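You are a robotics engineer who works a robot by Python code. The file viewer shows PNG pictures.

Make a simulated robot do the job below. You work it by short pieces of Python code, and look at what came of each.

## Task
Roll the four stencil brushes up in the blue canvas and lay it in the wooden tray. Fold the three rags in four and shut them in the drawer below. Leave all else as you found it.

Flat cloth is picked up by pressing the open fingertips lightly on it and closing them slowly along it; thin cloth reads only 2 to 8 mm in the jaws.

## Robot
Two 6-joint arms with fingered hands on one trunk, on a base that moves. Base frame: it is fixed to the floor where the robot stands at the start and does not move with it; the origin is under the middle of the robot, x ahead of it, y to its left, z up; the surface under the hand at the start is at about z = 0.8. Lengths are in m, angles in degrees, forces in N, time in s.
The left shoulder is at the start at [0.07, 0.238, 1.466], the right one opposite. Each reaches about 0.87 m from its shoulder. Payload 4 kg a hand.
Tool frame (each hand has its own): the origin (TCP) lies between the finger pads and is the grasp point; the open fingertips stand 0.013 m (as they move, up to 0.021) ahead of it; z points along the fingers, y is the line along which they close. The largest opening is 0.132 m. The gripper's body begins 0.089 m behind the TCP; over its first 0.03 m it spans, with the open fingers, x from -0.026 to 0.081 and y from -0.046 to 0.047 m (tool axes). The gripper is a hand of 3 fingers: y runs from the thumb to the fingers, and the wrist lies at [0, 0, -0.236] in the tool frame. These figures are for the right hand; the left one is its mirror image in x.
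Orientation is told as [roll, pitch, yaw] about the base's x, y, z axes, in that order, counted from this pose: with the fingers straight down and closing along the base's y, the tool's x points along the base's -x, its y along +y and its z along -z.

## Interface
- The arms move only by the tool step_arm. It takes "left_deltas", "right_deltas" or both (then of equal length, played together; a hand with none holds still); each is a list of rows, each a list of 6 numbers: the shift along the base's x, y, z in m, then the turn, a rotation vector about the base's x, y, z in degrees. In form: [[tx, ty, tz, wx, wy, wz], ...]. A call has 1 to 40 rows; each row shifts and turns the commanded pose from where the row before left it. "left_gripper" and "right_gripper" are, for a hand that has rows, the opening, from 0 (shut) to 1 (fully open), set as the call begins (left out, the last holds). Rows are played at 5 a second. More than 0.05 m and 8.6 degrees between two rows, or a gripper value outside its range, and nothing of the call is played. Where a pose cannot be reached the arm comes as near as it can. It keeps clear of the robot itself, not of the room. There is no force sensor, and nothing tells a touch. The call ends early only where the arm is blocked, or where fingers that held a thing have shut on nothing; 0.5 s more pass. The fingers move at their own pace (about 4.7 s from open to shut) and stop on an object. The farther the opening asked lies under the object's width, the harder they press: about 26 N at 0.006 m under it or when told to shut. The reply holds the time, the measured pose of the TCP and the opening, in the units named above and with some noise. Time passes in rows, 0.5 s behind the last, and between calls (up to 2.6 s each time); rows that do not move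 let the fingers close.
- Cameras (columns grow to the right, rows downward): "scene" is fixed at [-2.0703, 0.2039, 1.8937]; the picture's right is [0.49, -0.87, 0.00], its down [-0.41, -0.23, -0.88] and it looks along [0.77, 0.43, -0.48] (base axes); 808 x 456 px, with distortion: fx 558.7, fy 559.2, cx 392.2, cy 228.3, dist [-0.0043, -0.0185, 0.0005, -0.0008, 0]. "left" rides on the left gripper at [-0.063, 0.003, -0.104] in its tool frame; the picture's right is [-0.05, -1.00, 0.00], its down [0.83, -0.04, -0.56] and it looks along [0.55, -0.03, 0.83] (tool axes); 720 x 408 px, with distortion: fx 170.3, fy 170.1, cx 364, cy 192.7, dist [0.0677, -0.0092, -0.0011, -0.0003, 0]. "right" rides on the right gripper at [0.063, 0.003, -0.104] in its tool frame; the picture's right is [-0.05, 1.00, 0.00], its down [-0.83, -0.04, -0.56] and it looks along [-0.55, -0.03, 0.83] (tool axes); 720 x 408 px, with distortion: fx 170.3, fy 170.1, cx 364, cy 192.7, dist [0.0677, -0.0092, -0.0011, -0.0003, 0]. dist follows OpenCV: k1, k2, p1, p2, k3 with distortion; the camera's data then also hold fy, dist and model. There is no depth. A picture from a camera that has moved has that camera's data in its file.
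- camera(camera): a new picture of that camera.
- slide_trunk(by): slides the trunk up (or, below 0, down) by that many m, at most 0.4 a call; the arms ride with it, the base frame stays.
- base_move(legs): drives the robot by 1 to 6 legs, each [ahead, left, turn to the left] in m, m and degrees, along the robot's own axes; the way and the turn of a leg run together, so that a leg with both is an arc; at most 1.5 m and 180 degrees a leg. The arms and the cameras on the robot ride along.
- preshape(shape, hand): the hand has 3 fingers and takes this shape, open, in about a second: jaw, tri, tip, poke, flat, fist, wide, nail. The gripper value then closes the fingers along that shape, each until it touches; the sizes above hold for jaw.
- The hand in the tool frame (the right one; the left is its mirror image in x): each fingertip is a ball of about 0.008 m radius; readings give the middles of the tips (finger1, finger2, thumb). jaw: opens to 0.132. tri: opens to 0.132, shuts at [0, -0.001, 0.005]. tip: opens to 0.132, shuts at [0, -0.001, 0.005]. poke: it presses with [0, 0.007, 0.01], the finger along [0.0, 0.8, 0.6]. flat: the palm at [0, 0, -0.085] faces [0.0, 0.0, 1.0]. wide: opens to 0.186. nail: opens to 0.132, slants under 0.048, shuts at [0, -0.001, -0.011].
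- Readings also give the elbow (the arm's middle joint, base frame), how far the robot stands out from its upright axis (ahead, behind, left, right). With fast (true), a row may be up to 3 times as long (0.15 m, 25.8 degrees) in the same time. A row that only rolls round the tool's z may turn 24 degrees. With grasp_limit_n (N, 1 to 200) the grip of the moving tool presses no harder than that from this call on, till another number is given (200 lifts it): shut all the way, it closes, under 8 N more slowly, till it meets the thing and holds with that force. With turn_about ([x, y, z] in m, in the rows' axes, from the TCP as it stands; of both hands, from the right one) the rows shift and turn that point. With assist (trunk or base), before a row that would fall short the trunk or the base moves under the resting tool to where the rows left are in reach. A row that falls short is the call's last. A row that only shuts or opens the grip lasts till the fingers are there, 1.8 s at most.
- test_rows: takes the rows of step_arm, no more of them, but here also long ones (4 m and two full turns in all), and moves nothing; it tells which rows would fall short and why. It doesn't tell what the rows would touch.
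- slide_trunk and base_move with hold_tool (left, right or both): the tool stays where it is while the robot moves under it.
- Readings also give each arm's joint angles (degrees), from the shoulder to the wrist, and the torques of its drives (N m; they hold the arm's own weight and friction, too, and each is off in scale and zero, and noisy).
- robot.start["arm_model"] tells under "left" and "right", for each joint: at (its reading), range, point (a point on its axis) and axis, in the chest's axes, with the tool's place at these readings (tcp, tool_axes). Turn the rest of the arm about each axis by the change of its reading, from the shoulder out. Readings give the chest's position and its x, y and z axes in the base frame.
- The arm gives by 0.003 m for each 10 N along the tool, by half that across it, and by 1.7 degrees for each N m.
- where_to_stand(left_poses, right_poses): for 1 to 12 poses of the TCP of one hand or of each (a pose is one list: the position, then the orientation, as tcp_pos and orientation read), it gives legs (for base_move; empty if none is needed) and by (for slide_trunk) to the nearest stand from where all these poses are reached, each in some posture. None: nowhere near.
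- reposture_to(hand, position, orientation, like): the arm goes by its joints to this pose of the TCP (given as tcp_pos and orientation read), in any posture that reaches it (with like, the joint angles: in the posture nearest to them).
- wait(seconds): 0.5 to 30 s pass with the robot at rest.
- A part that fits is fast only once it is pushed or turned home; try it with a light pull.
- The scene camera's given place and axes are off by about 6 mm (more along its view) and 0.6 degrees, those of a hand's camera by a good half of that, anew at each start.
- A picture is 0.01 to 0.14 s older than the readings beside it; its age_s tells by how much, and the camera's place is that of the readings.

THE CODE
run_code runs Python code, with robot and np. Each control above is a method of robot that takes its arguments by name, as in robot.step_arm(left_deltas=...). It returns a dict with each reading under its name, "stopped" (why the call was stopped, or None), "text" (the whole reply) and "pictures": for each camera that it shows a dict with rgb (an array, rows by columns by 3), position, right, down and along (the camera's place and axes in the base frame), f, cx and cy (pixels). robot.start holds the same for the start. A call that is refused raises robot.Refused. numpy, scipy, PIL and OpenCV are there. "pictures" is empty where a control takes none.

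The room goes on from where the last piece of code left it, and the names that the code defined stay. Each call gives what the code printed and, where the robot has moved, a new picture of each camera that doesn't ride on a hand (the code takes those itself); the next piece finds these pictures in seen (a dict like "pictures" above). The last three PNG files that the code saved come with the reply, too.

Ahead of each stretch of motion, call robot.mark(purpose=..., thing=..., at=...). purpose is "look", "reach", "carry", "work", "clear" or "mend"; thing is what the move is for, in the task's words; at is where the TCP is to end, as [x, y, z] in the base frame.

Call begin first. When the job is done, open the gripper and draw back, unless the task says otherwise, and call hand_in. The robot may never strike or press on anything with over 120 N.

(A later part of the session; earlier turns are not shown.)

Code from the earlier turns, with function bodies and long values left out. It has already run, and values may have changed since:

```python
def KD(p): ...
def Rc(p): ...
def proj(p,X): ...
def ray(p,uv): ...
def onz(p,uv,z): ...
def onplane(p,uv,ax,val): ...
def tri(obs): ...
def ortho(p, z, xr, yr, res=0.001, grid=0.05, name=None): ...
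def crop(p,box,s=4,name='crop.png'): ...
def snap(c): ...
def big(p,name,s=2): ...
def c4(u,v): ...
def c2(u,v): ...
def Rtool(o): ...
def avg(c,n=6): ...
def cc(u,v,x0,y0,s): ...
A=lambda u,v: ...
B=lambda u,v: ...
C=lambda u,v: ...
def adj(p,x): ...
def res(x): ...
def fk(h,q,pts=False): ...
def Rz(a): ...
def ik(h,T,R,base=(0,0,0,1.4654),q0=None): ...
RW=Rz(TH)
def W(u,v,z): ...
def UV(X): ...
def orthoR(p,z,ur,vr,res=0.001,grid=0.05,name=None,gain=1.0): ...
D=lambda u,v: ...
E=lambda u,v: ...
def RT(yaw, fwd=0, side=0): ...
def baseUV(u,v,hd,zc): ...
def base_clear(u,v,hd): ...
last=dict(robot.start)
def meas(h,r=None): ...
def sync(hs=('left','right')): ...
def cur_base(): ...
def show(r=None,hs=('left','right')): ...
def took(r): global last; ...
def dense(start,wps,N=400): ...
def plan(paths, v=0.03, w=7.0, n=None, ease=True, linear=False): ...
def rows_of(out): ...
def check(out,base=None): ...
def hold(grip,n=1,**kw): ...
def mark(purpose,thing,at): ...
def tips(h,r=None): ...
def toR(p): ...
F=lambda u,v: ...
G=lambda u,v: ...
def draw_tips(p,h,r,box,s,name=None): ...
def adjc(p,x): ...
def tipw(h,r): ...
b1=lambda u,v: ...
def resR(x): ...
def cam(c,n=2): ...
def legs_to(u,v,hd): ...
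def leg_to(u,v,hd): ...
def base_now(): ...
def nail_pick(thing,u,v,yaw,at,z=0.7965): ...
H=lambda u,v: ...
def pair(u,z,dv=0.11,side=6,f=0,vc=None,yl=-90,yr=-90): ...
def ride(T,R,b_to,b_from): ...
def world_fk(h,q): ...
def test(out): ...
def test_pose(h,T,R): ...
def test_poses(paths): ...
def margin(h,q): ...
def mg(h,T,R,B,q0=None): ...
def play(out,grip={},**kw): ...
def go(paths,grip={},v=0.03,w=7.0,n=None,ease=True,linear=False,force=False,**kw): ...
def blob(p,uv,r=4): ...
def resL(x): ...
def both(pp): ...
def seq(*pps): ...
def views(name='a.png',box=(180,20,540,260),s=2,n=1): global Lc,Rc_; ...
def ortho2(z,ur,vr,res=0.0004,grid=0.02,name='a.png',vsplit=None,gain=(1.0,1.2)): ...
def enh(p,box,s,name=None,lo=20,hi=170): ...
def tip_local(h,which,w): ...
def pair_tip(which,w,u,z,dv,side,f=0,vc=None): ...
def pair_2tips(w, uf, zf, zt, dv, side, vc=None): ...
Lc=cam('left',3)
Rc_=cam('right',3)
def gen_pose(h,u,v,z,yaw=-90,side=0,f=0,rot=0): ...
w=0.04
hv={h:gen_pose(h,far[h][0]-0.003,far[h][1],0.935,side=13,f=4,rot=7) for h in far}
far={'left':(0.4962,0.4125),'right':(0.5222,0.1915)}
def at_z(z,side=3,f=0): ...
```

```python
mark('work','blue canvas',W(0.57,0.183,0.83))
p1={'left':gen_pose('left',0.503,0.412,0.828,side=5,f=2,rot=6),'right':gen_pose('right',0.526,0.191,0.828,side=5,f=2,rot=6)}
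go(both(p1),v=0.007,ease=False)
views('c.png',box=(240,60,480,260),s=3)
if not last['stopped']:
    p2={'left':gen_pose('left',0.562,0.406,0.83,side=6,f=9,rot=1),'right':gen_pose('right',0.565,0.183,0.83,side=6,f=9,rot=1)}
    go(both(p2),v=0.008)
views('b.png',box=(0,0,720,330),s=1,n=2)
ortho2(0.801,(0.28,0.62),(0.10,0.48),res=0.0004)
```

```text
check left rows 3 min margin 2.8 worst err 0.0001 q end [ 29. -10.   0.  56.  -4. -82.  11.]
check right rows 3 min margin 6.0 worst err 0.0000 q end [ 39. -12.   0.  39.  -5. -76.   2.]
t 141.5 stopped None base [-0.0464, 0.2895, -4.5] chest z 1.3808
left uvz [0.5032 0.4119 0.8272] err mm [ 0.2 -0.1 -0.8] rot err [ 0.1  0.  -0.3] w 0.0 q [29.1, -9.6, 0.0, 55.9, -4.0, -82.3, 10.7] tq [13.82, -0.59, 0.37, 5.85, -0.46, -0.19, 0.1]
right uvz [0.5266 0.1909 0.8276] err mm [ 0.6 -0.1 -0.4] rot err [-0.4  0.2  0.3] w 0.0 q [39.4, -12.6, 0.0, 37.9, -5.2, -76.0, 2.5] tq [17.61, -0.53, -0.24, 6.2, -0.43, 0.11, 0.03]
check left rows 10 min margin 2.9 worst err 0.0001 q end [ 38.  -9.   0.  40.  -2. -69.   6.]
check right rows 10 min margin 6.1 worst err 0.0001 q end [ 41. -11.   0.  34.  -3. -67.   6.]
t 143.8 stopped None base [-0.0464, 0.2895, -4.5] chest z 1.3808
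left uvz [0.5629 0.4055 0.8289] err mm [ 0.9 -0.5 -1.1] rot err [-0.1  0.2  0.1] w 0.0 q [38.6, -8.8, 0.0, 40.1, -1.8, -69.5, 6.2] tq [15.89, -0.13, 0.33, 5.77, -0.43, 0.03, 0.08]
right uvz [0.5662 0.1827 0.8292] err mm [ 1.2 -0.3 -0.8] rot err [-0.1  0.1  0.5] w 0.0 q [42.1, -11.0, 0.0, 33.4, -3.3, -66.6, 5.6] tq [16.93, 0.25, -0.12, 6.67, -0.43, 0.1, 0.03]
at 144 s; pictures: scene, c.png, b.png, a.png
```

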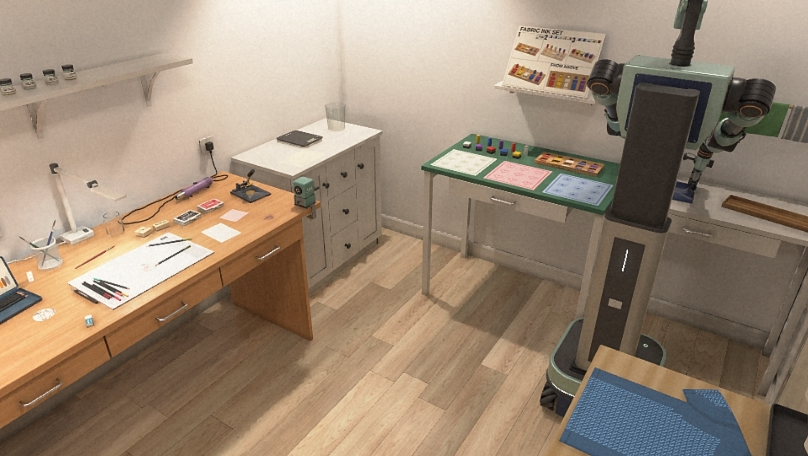

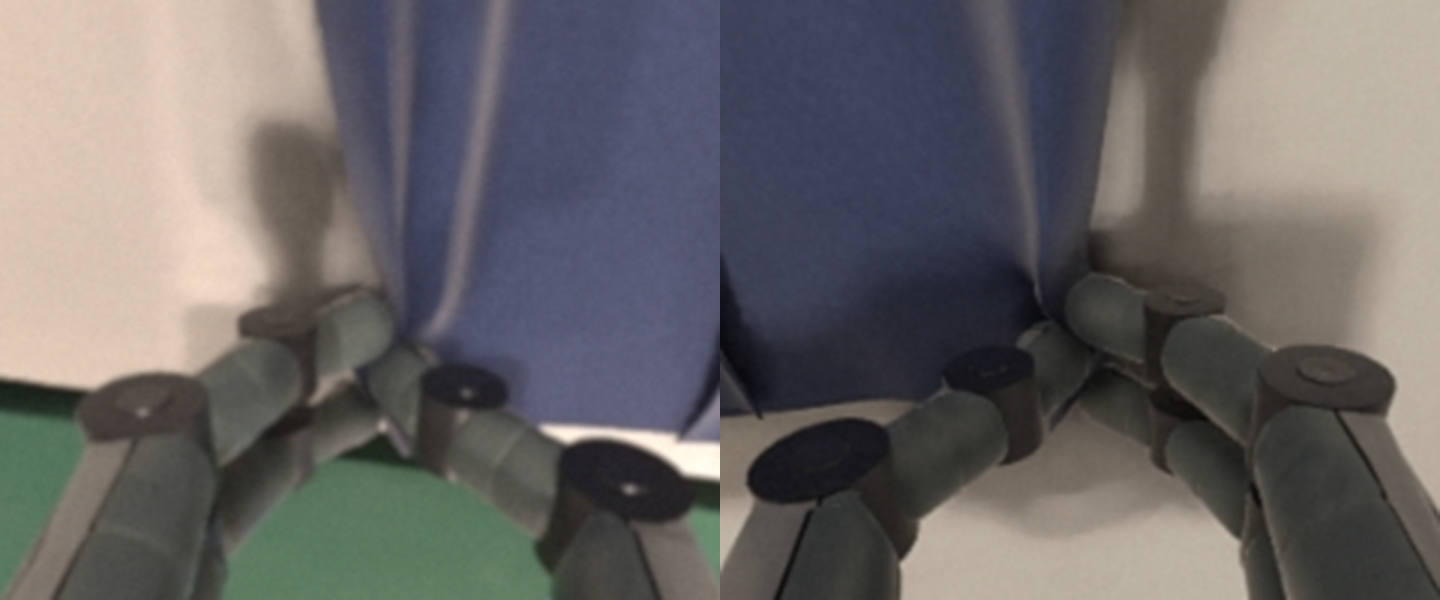

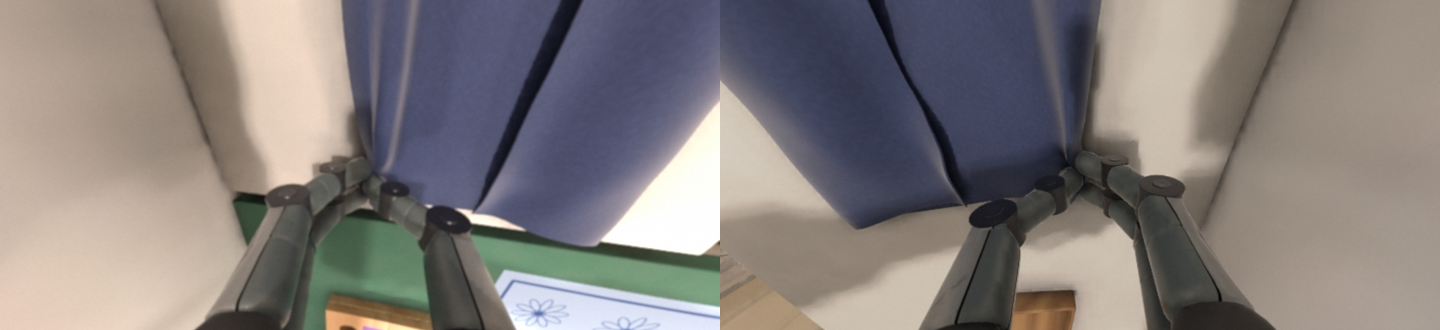

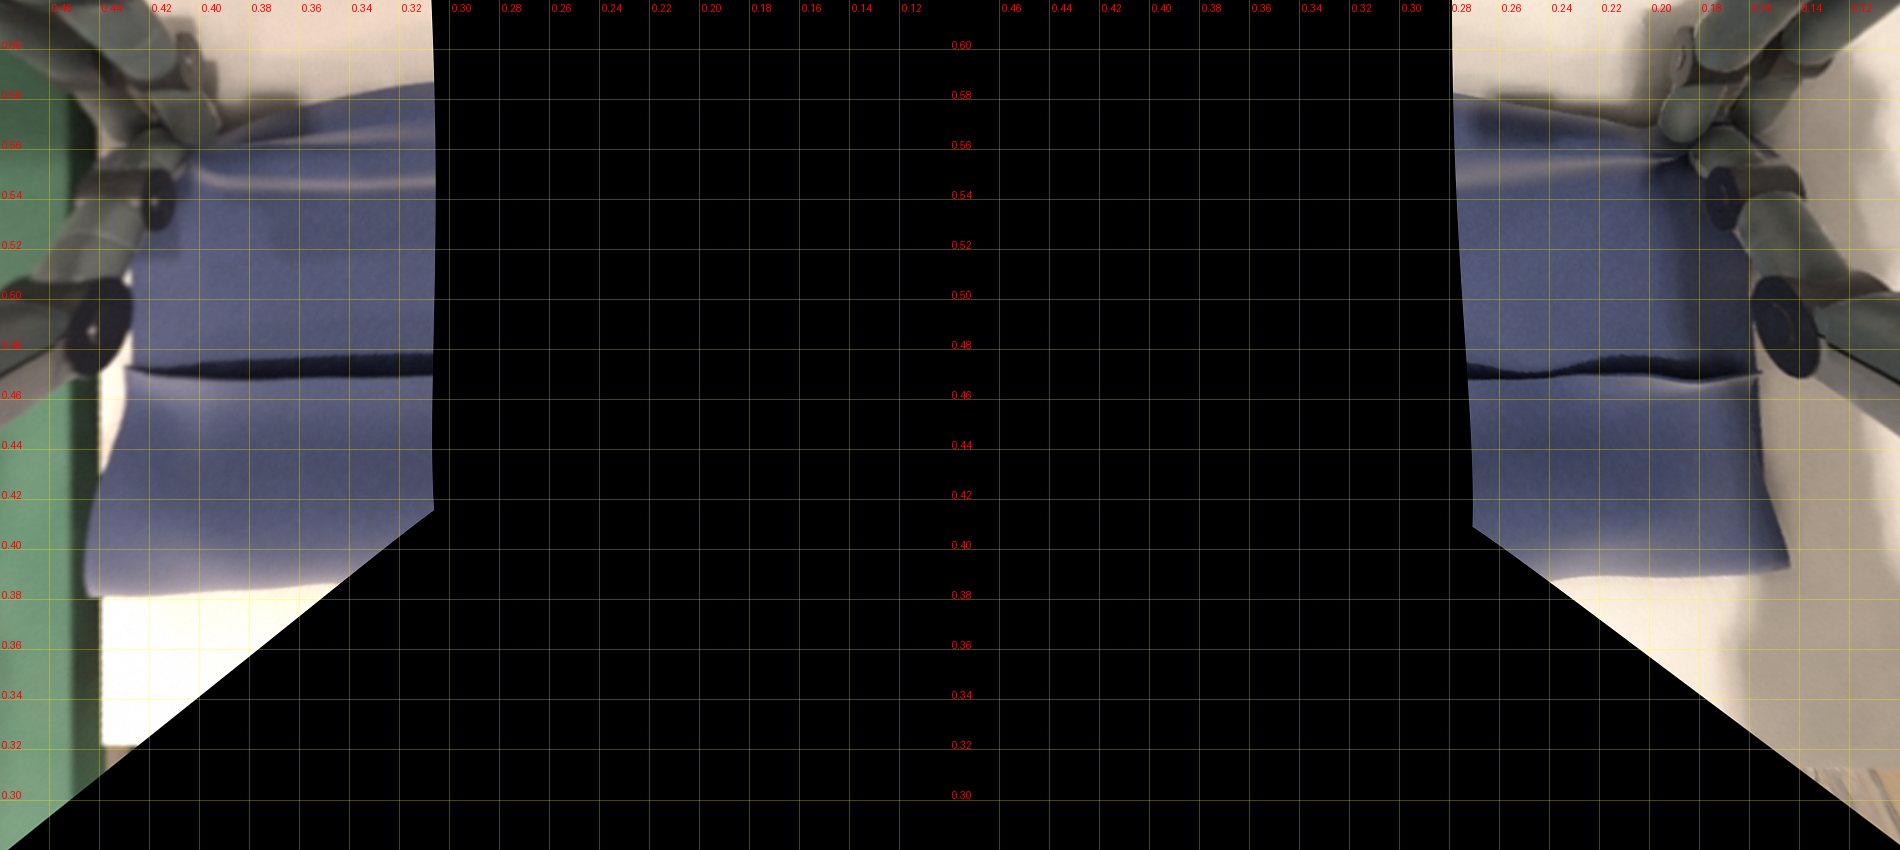

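```python
VC=0.2945
def pr(u,z,side,f,dv=0.1095,du=0.0): return {'left':gen_pose('left',u-du,VC+dv,z,side=side,f=f),'right':gen_pose('right',u+du,VC-dv,z,side=side,f=f)}
mark('work','blue canvas',W(0.47,0.185,0.905))
go(seq(pr(0.545,0.86,10,7),pr(0.51,0.89,14,4),pr(0.47,0.906,17,3)),v=0.012)
views('b.png',box=(0,0,720,330),s=1,n=2)
enh(Lc,(260,0,620,300),3,'a.png',30,220); enh(Rc_,(100,0,460,300),3,'c.png',20,170)
```

```text
check left rows 13 min margin 2.8 worst err 0.0000 q end [ 20.  -7.   0.  82.  11. -98.   4.]
check right rows 13 min margin 2.0 worst err 0.0000 q end [ 21. -10.   0.  80.   7. -98.   4.]
t 146.9 stopped None base [-0.0464, 0.2895, -4.5] chest z 1.3808
left uvz [0.4709 0.4038 0.9057] err mm [ 0.9 -0.2 -0.3] rot err [ 0.1  0.2 -0.1] w 0.0 q [21.0, -6.7, 0.0, 81.3, 10.6, -98.7, 3.9] tq [12.03, -1.16, 0.32, 5.93, 0.36, -0.11, 0.06]
right uvz [0.4702 0.1842 0.9059] err mm [ 0.2 -0.8 -0.1] rot err [-0.3  0.   0.3] w 0.0 q [21.3, -10.4, 0.0, 80.4, 6.9, -97.9, 3.7] tq [13.56, -2.81, -0.24, 6.27, 0.27, -0.03, 0.03]
at 147 s; pictures: scene, b.png, a.png, c.png
```

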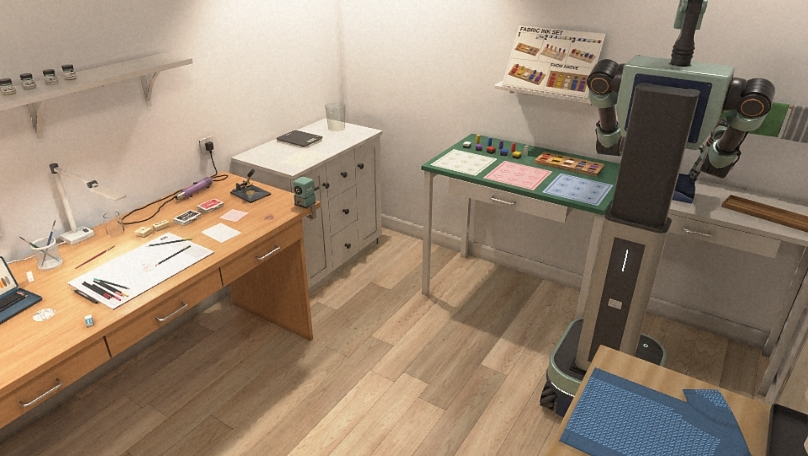

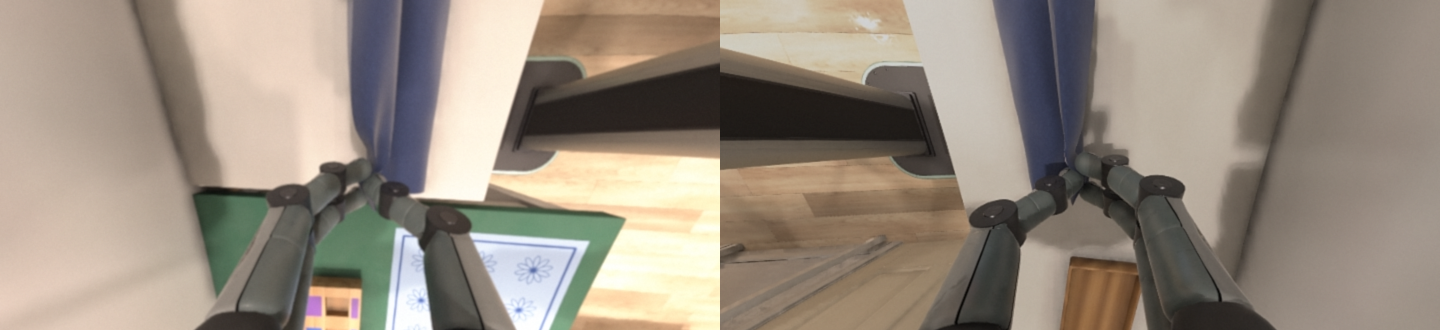

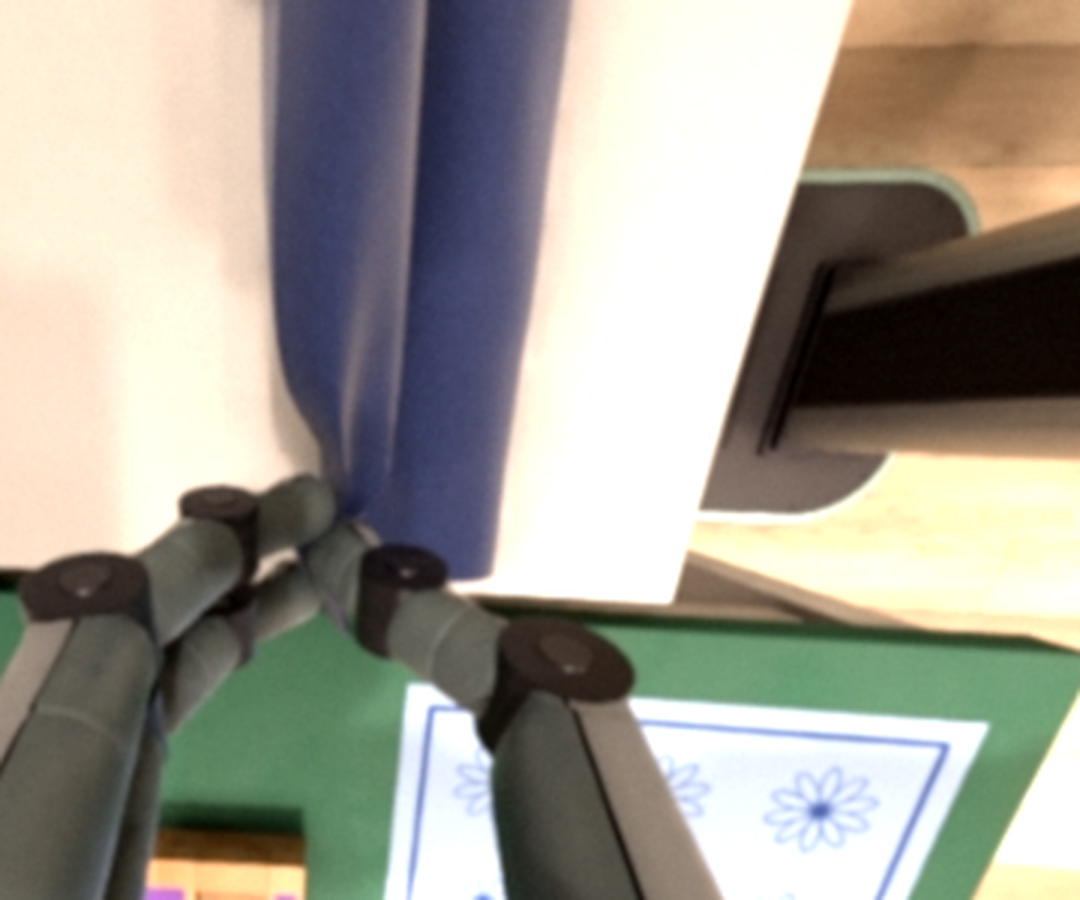

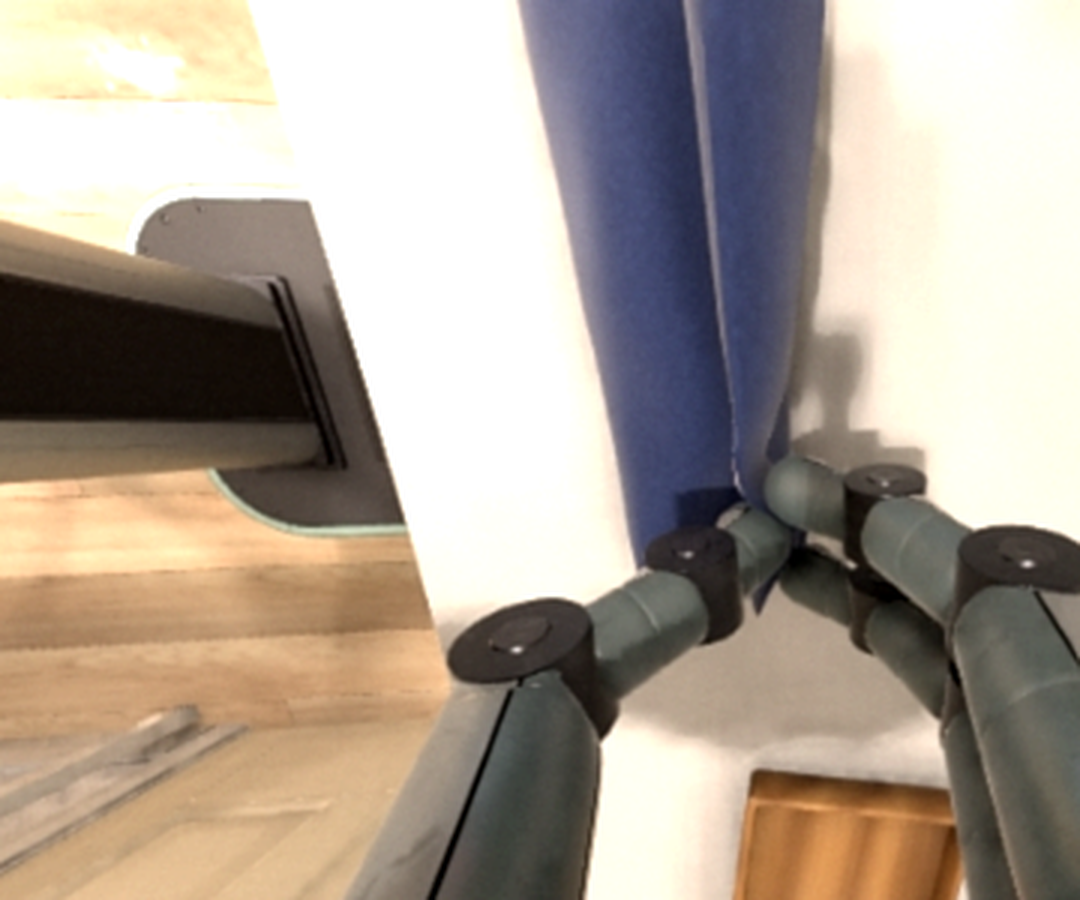

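```python
go(both(pr(0.462,0.93,22,22)),v=0.008,w=4)
views('b.png',box=(0,0,720,330),s=1,n=2)
enh(Lc,(260,0,620,300),3,'a.png',30,220); enh(Rc_,(100,0,460,300),3,'c.png',20,170)
```

```text
check left rows 7 min margin 2.6 worst err 0.0001 q end [  6.  -6.   0. 101.  17. -86.  -3.]
check right rows 7 min margin 1.5 worst err 0.0001 q end [  7. -10.   0. 100.  13. -86.  -4.]
t 148.7 stopped None base [-0.0464, 0.2895, -4.5] chest z 1.3808
left uvz [0.4626 0.4045 0.9301] err mm [0.6 0.5 0.1] rot err [ 0.1  0.2 -0.1] w 0.0 q [7.1, -5.1, 0.0, 100.5, 17.0, -86.3, -2.4] tq [9.37, -0.92, 0.37, 5.93, 0.44, 0.31, 0.15]
right uvz [0.463  0.1844 0.9308] err mm [ 1.  -0.6  0.8] rot err [-0.2  0.1  0.5] w 0.0 q [7.4, -10.1, 0.0, 99.7, 12.2, -86.2, -4.2] tq [9.82, -1.92, -0.25, 7.07, 0.39, 0.43, 0.0]
at 149 s; pictures: scene, b.png, a.png, c.png
```

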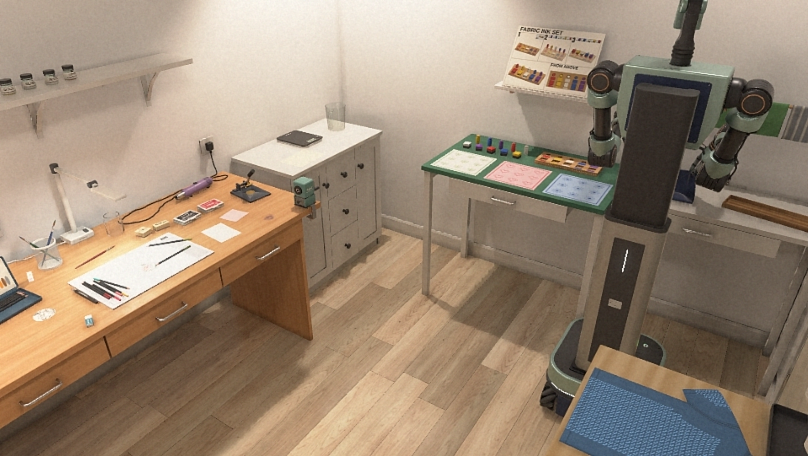

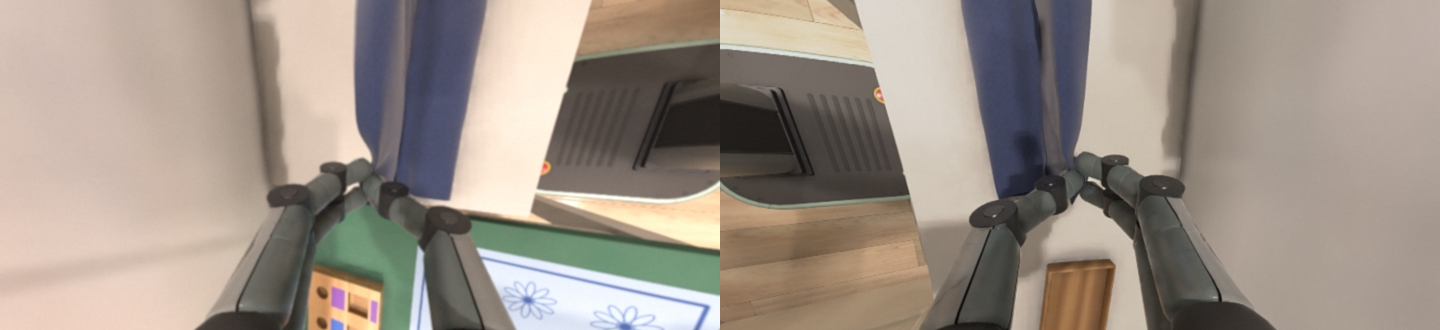

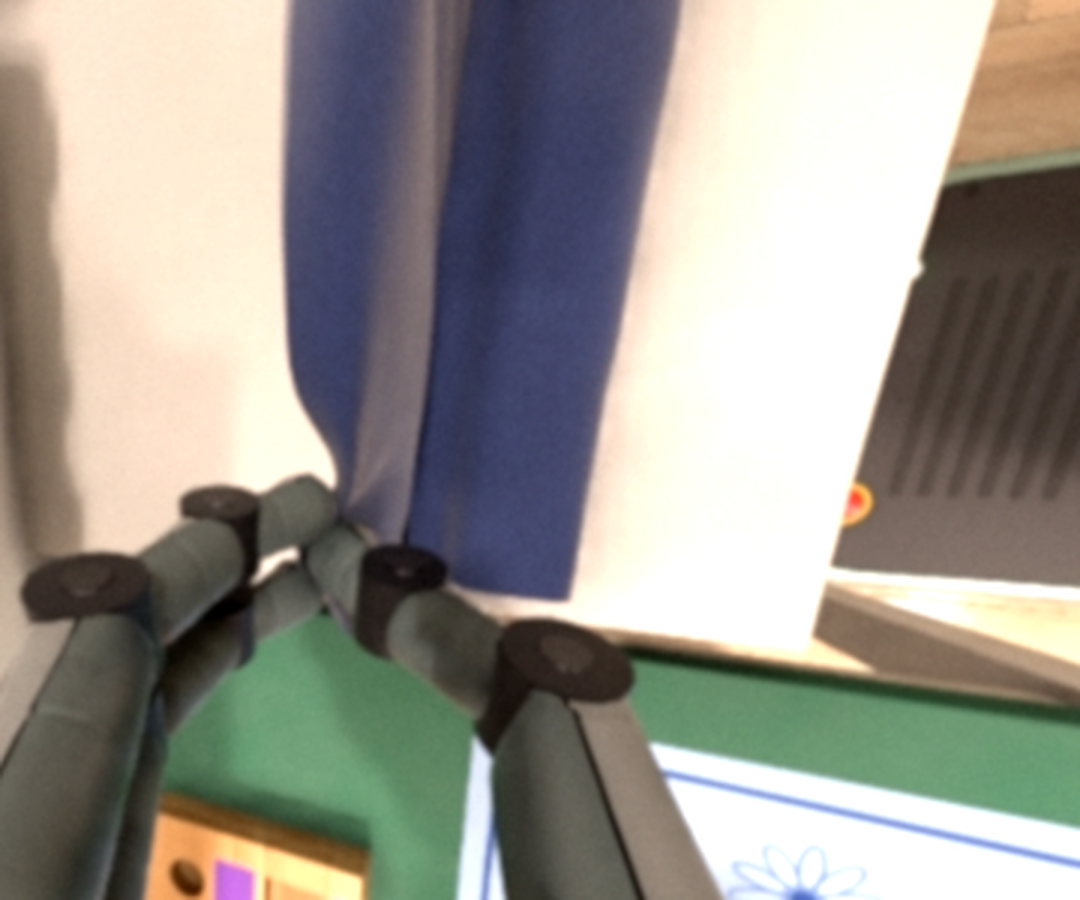

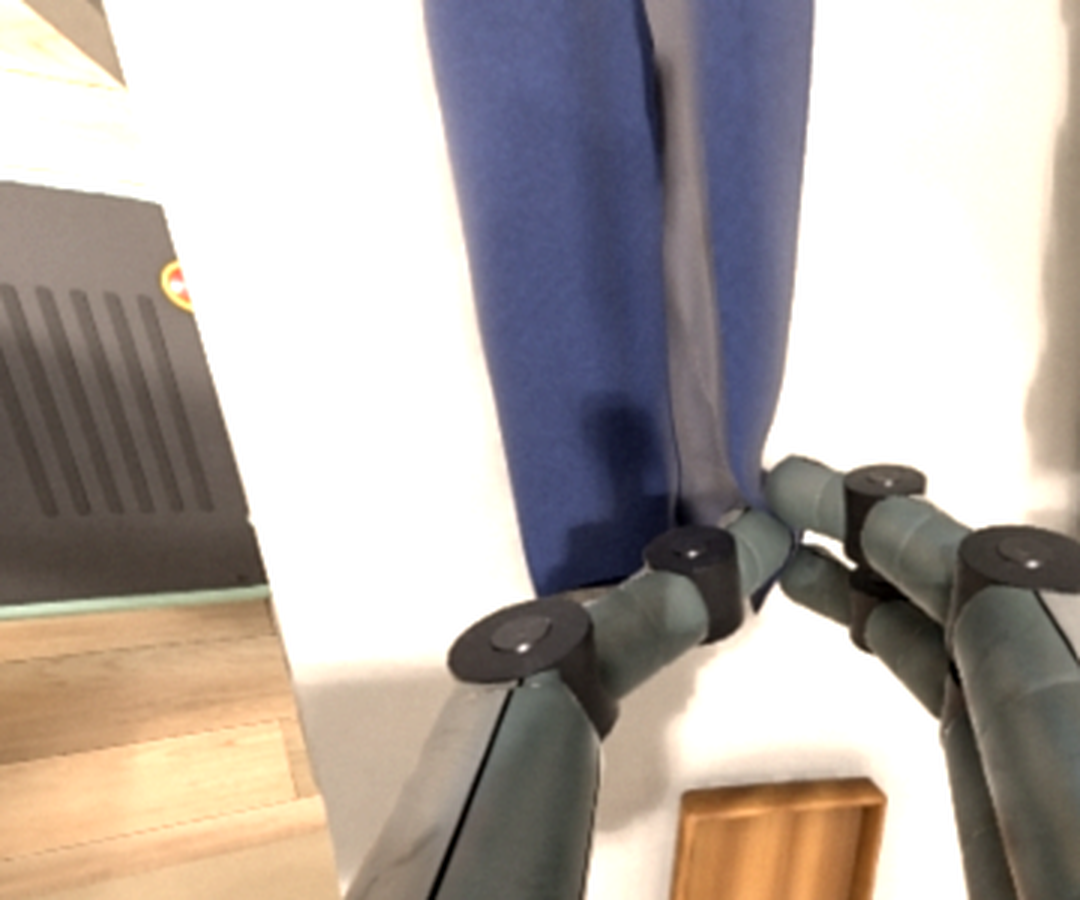

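```python
S1=cam('scene',10); enh(S1,(655,155,725,225),14,'c.png',15,130)
Lc=cam('left',4); Rc_=cam('right',4)
ortho2(0.82,(0.34,0.52),(0.12,0.47),res=0.0004,grid=0.01,gain=(1.3,1.7))
enh(Rc_,(230,0,400,210),6,'b.png',20,120)
SR1=toR(S1)
for X in [(0.40,0.155,0.80),(0.40,0.155,0.83),(0.46,0.155,0.80),(0.46,0.155,0.92)]: print(X,(proj(SR1,X)-[655,155]+.5)*14)
```

```text
(0.4, 0.155, 0.8) [513.3398 703.7208]
(0.4, 0.155, 0.83) [538.435  615.8099]
(0.46, 0.155, 0.8) [543.895  630.1726]
(0.46, 0.155, 0.92) [644.7834 276.7926]
at 149 s; pictures: c.png, a.png, b.png
```

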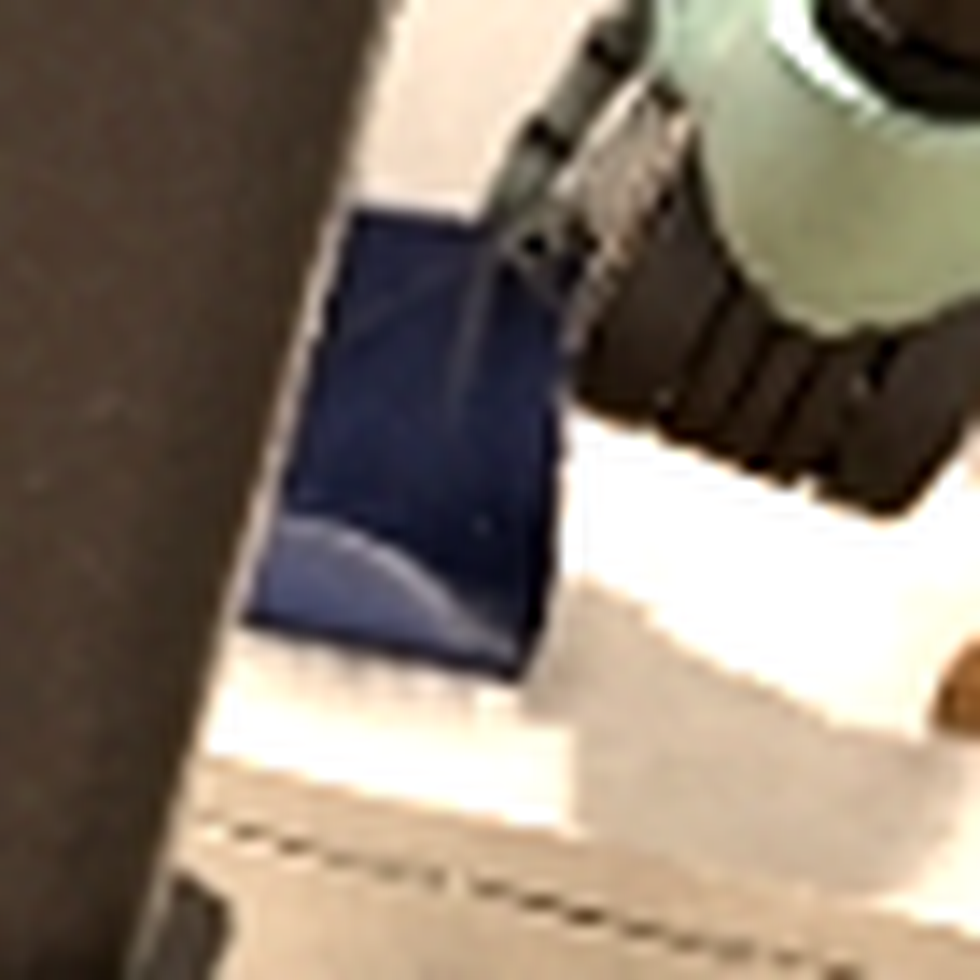

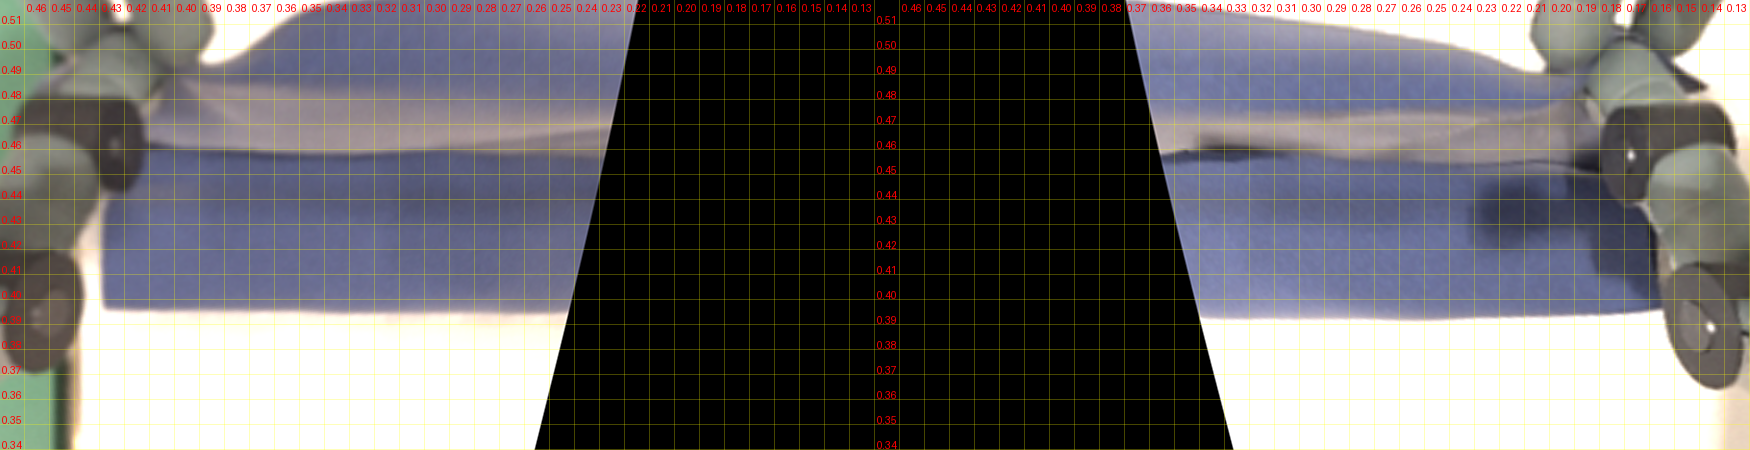

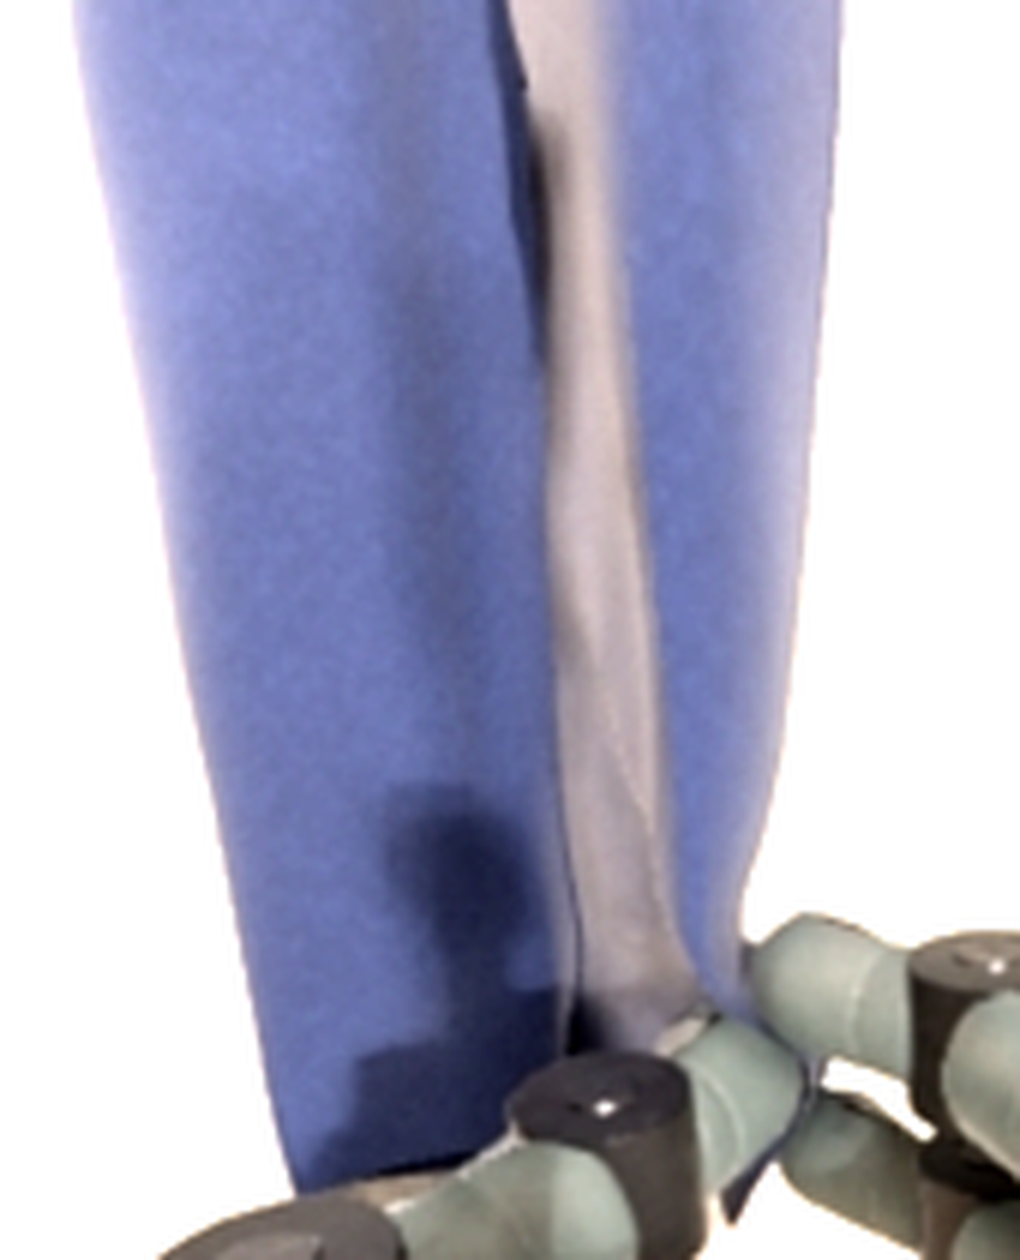

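```python
go(both(pr(0.447,0.95,25,22)),v=0.006,w=4)
S1=cam('scene',10); enh(S1,(655,155,725,225),14,'c.png',15,130)
Lc=cam('left',4); Rc_=cam('right',4)
ortho2(0.82,(0.34,0.52),(0.12,0.47),res=0.0004,grid=0.01,gain=(1.3,1.7))
enh(Rc_,(230,0,400,210),6,'b.png',20,120)
```

```text
check left rows 7 min margin 4.0 worst err 0.0001 q end [  5.  -4.   0. 106.  21. -89.  -1.]
check right rows 7 min margin 1.9 worst err 0.0001 q end [  5.  -8.   0. 105.  17. -89.  -3.]
t 150.7 stopped None base [-0.0464, 0.2895, -4.5] chest z 1.3808
left uvz [0.4478 0.4046 0.9499] err mm [ 0.8  0.6 -0.1] rot err [ 0.1 -0.1 -0.1] w 0.0 q [5.3, -3.2, 0.0, 105.6, 21.9, -89.1, -1.3] tq [8.5, -0.26, 0.34, 5.94, 0.48, 0.34, 0.13]
right uvz [0.4472 0.1843 0.9498] err mm [ 0.2 -0.7 -0.2] rot err [-0.3  0.2  0.5] w 0.0 q [5.6, -8.8, 0.0, 104.8, 16.5, -89.7, -3.4] tq [9.5, -2.13, -0.19, 6.71, 0.39, 0.29, 0.02]
at 151 s; pictures: scene, c.png, a.png, b.png
```

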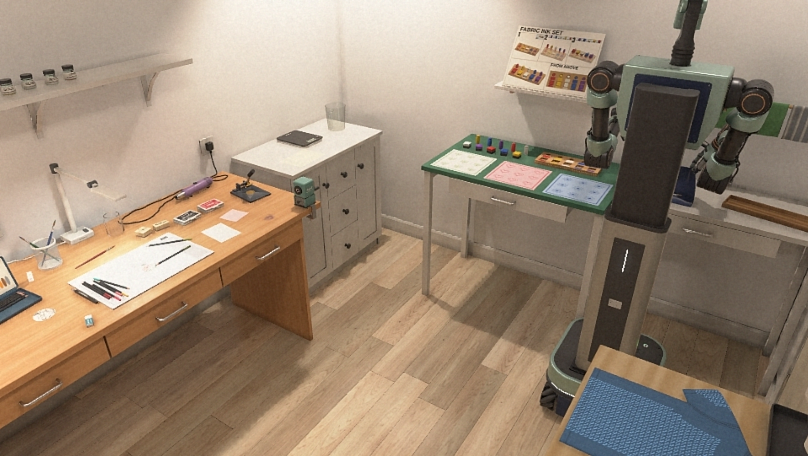

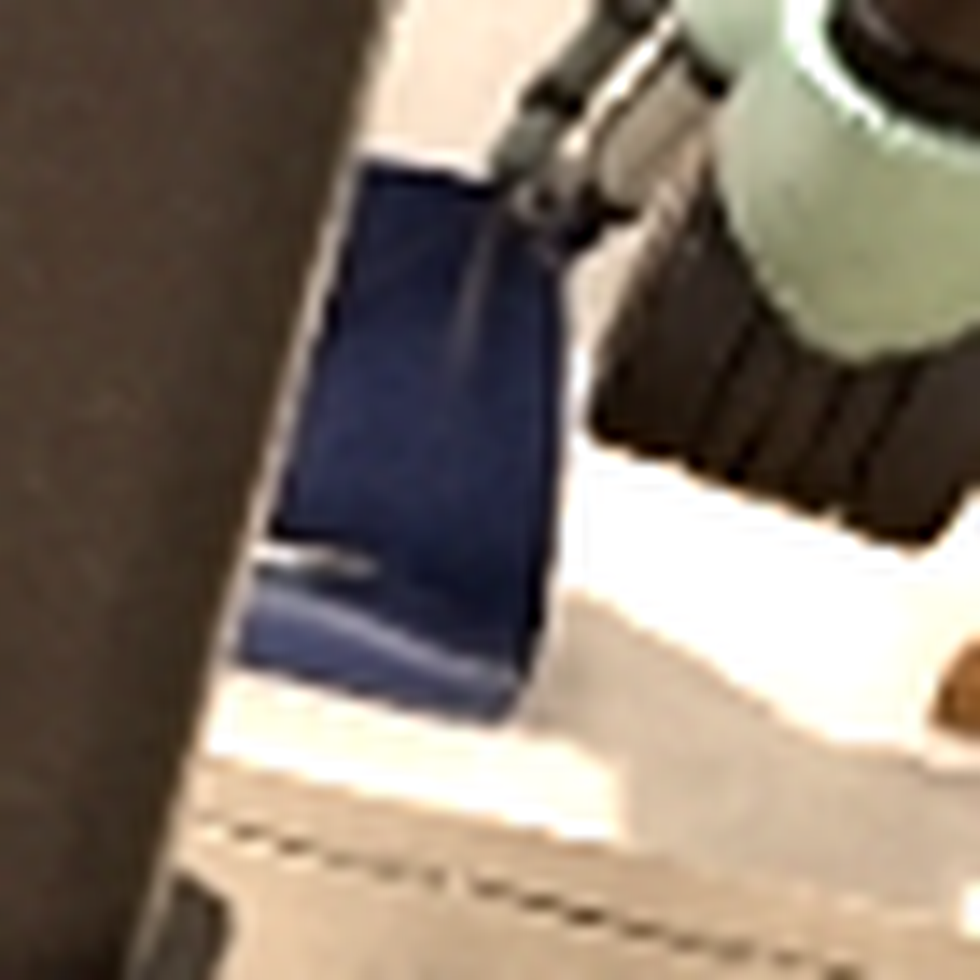

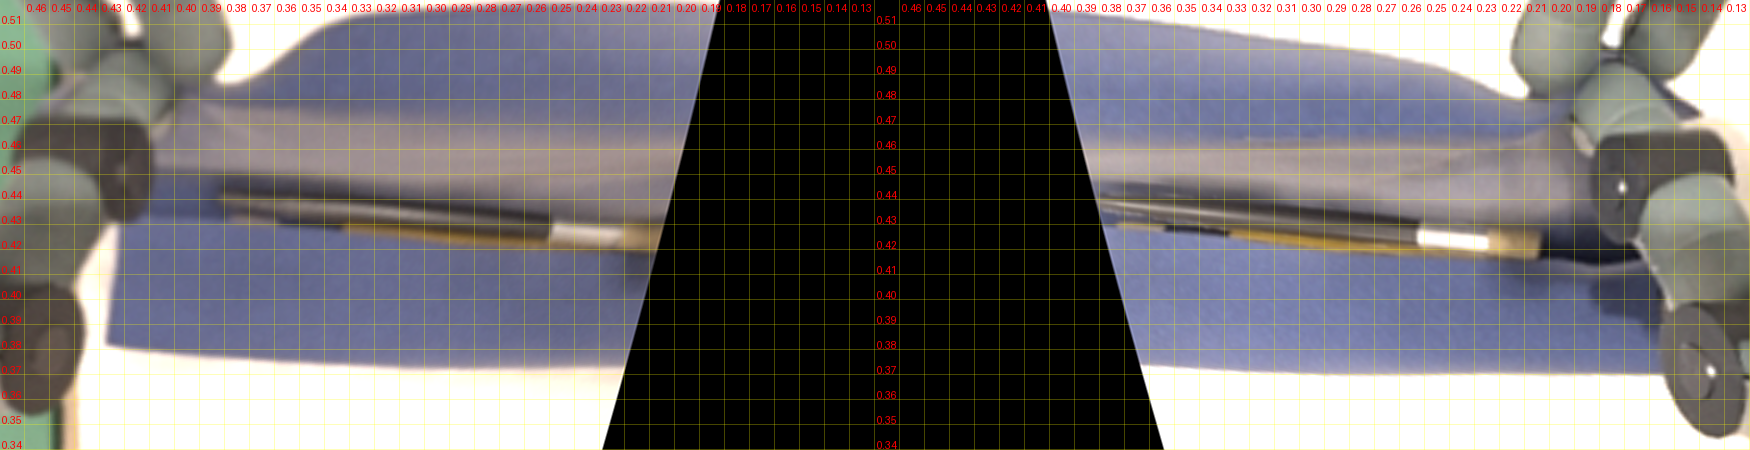

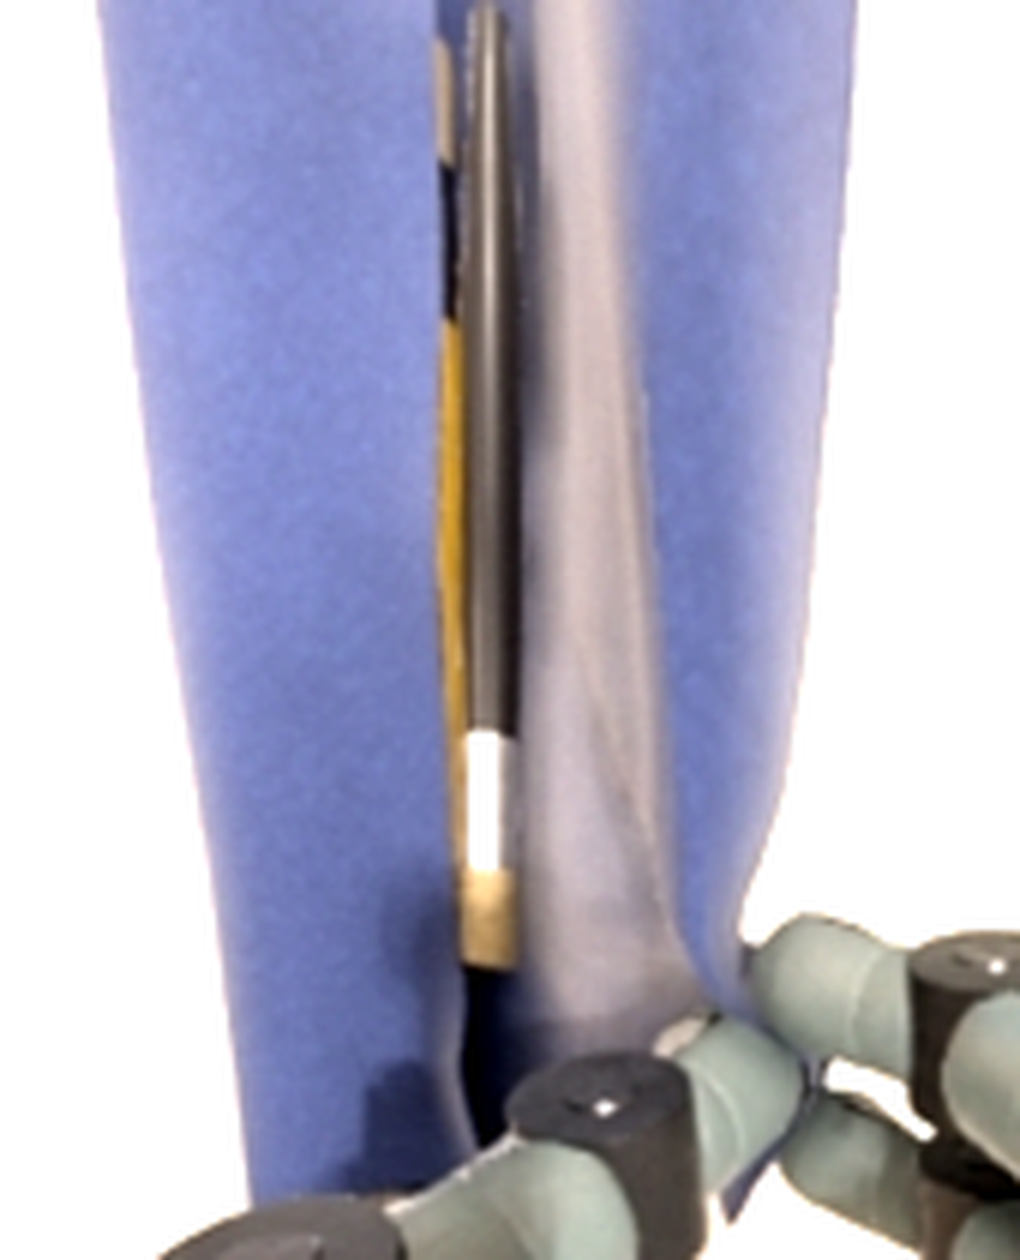

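```python
mark('work','blue canvas',W(0.312,0.185,0.828))
go(seq(pr(0.388,0.934,26,24,du=-0.004),pr(0.344,0.90,25,25,du=-0.004),pr(0.321,0.864,23,26,du=-0.003),pr(0.311,0.829,22,27,du=-0.002)),v=0.014,w=4)
S1=cam('scene',10); enh(S1,(655,155,725,225),14,'c.png',15,130)
Lc=cam('left',3); Rc_=cam('right',3)
ortho2(0.815,(0.28,0.50),(0.12,0.47),res=0.0004,grid=0.01,gain=(1.2,1.5))
views('b.png',box=(120,0,600,300),s=2)
```

```text
check left rows 17 min margin 2.6 worst err 0.0000 q end [-24.  -7.   0. 110.  20. -62. -15.]
check right rows 17 min margin -0.7 worst err 0.0000 q end [-25. -12.   0. 110.  16. -62. -18.]
Traceback (most recent call last):
  File "code66", line 3, in <module>
    go(seq(pr(0.388,0.934,26,24,du=-0.004),pr(0.344,0.90,25,25,du=-0.004),pr(0.321,0.864,23,26,du=-0.003),pr(0.311,0.829,22,27,du=-0.002)),v=0.014,w=4)
    ~~^^^^^^^^^^^^^^^^^^^^^^^^^^^^^^^^^^^^^^^^^^^^^^^^^^^^^^^^^^^^^^^^^^^^^^^^^^^^^^^^^^^^^^^^^^^^^^^^^^^^^^^^^^^^^^^^^^^^^^^^^^^^^^^^^^^^^^^^^^^^^^^^^
  File "code41", line 24, in go
    if not t.startswith('every row') and not force: raise RuntimeError(t)
                                                    ^^^^^^^^^^^^^^^^^^^^^
RuntimeError: right hand would fall short: row 10, 11, 12, 13, 14, 15 (row 10: the arm would meet the robot's body; short by 0.005 m and 0.0 degrees; the last pose is in reach with the trunk moved by 0.05 m; with assist the robot looks for a place from which the rows are in reach)
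left fingertips at the last pose, as now bent (base frame): [[0.346, 0.366, 0.83], [0.352, 0.389, 0.823], [0.338, 0.379, 0.822]]
right fingertips at the last pose, as now bent (base frame): [[0.326, 0.173, 0.83], [0.33, 0.15, 0.824], [0.317, 0.162, 0.822]]
at 151 s; pictures: scene
```

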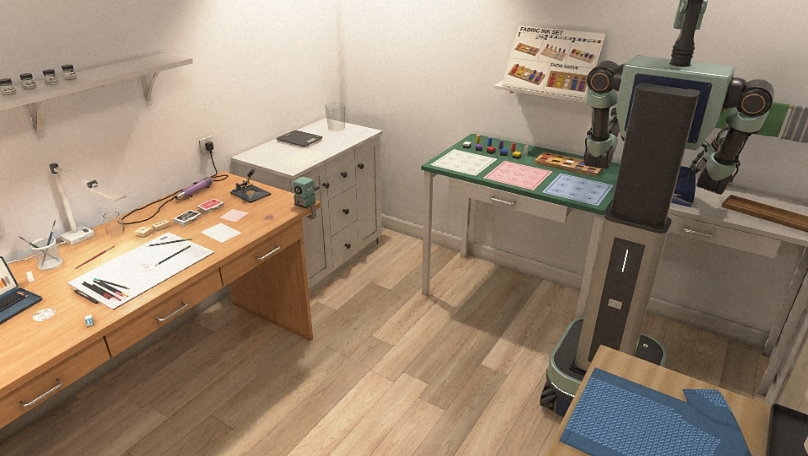

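```python
go(seq(pr(0.388,0.934,27,20,du=-0.004),pr(0.344,0.90,27,19,du=-0.004),pr(0.321,0.864,26,19,du=-0.003),pr(0.311,0.829,25,20,du=-0.002)),v=0.014,w=4)
S1=cam('scene',10); enh(S1,(655,155,725,225),14,'c.png',15,130)
Lc=cam('left',3); Rc_=cam('right',3)
ortho2(0.815,(0.28,0.50),(0.12,0.47),res=0.0004,grid=0.01,gain=(1.2,1.5))
views('b.png',box=(120,0,600,300),s=2)
```

```text
check left rows 17 min margin 5.5 worst err 0.0001 q end [-20.  -4.   0. 108.  23. -71. -11.]
check right rows 17 min margin 2.8 worst err 0.0001 q end [-20.  -9.   0. 108.  19. -71. -13.]
t 155.0 stopped None base [-0.0464, 0.2895, -4.5] chest z 1.3808
left uvz [0.3134 0.4038 0.8289] err mm [ 0.4 -0.2 -0.1] rot err [0.2 0.  0.1] w 0.0 q [-19.0, -3.7, 0.0, 107.6, 23.1, -71.0, -10.2] tq [2.58, -1.21, 0.37, 6.03, 0.35, 0.12, 0.12]
right uvz [0.3092 0.1838 0.8296] err mm [ 0.2 -1.2  0.6] rot err [-0.2 -0.2  0.3] w 0.0 q [-19.6, -9.1, 0.0, 107.7, 19.0, -71.3, -12.9] tq [2.6, -1.46, -0.09, 7.15, 0.4, 0.22, 0.02]
at 156 s; pictures: scene, c.png, a.png, b.png
```

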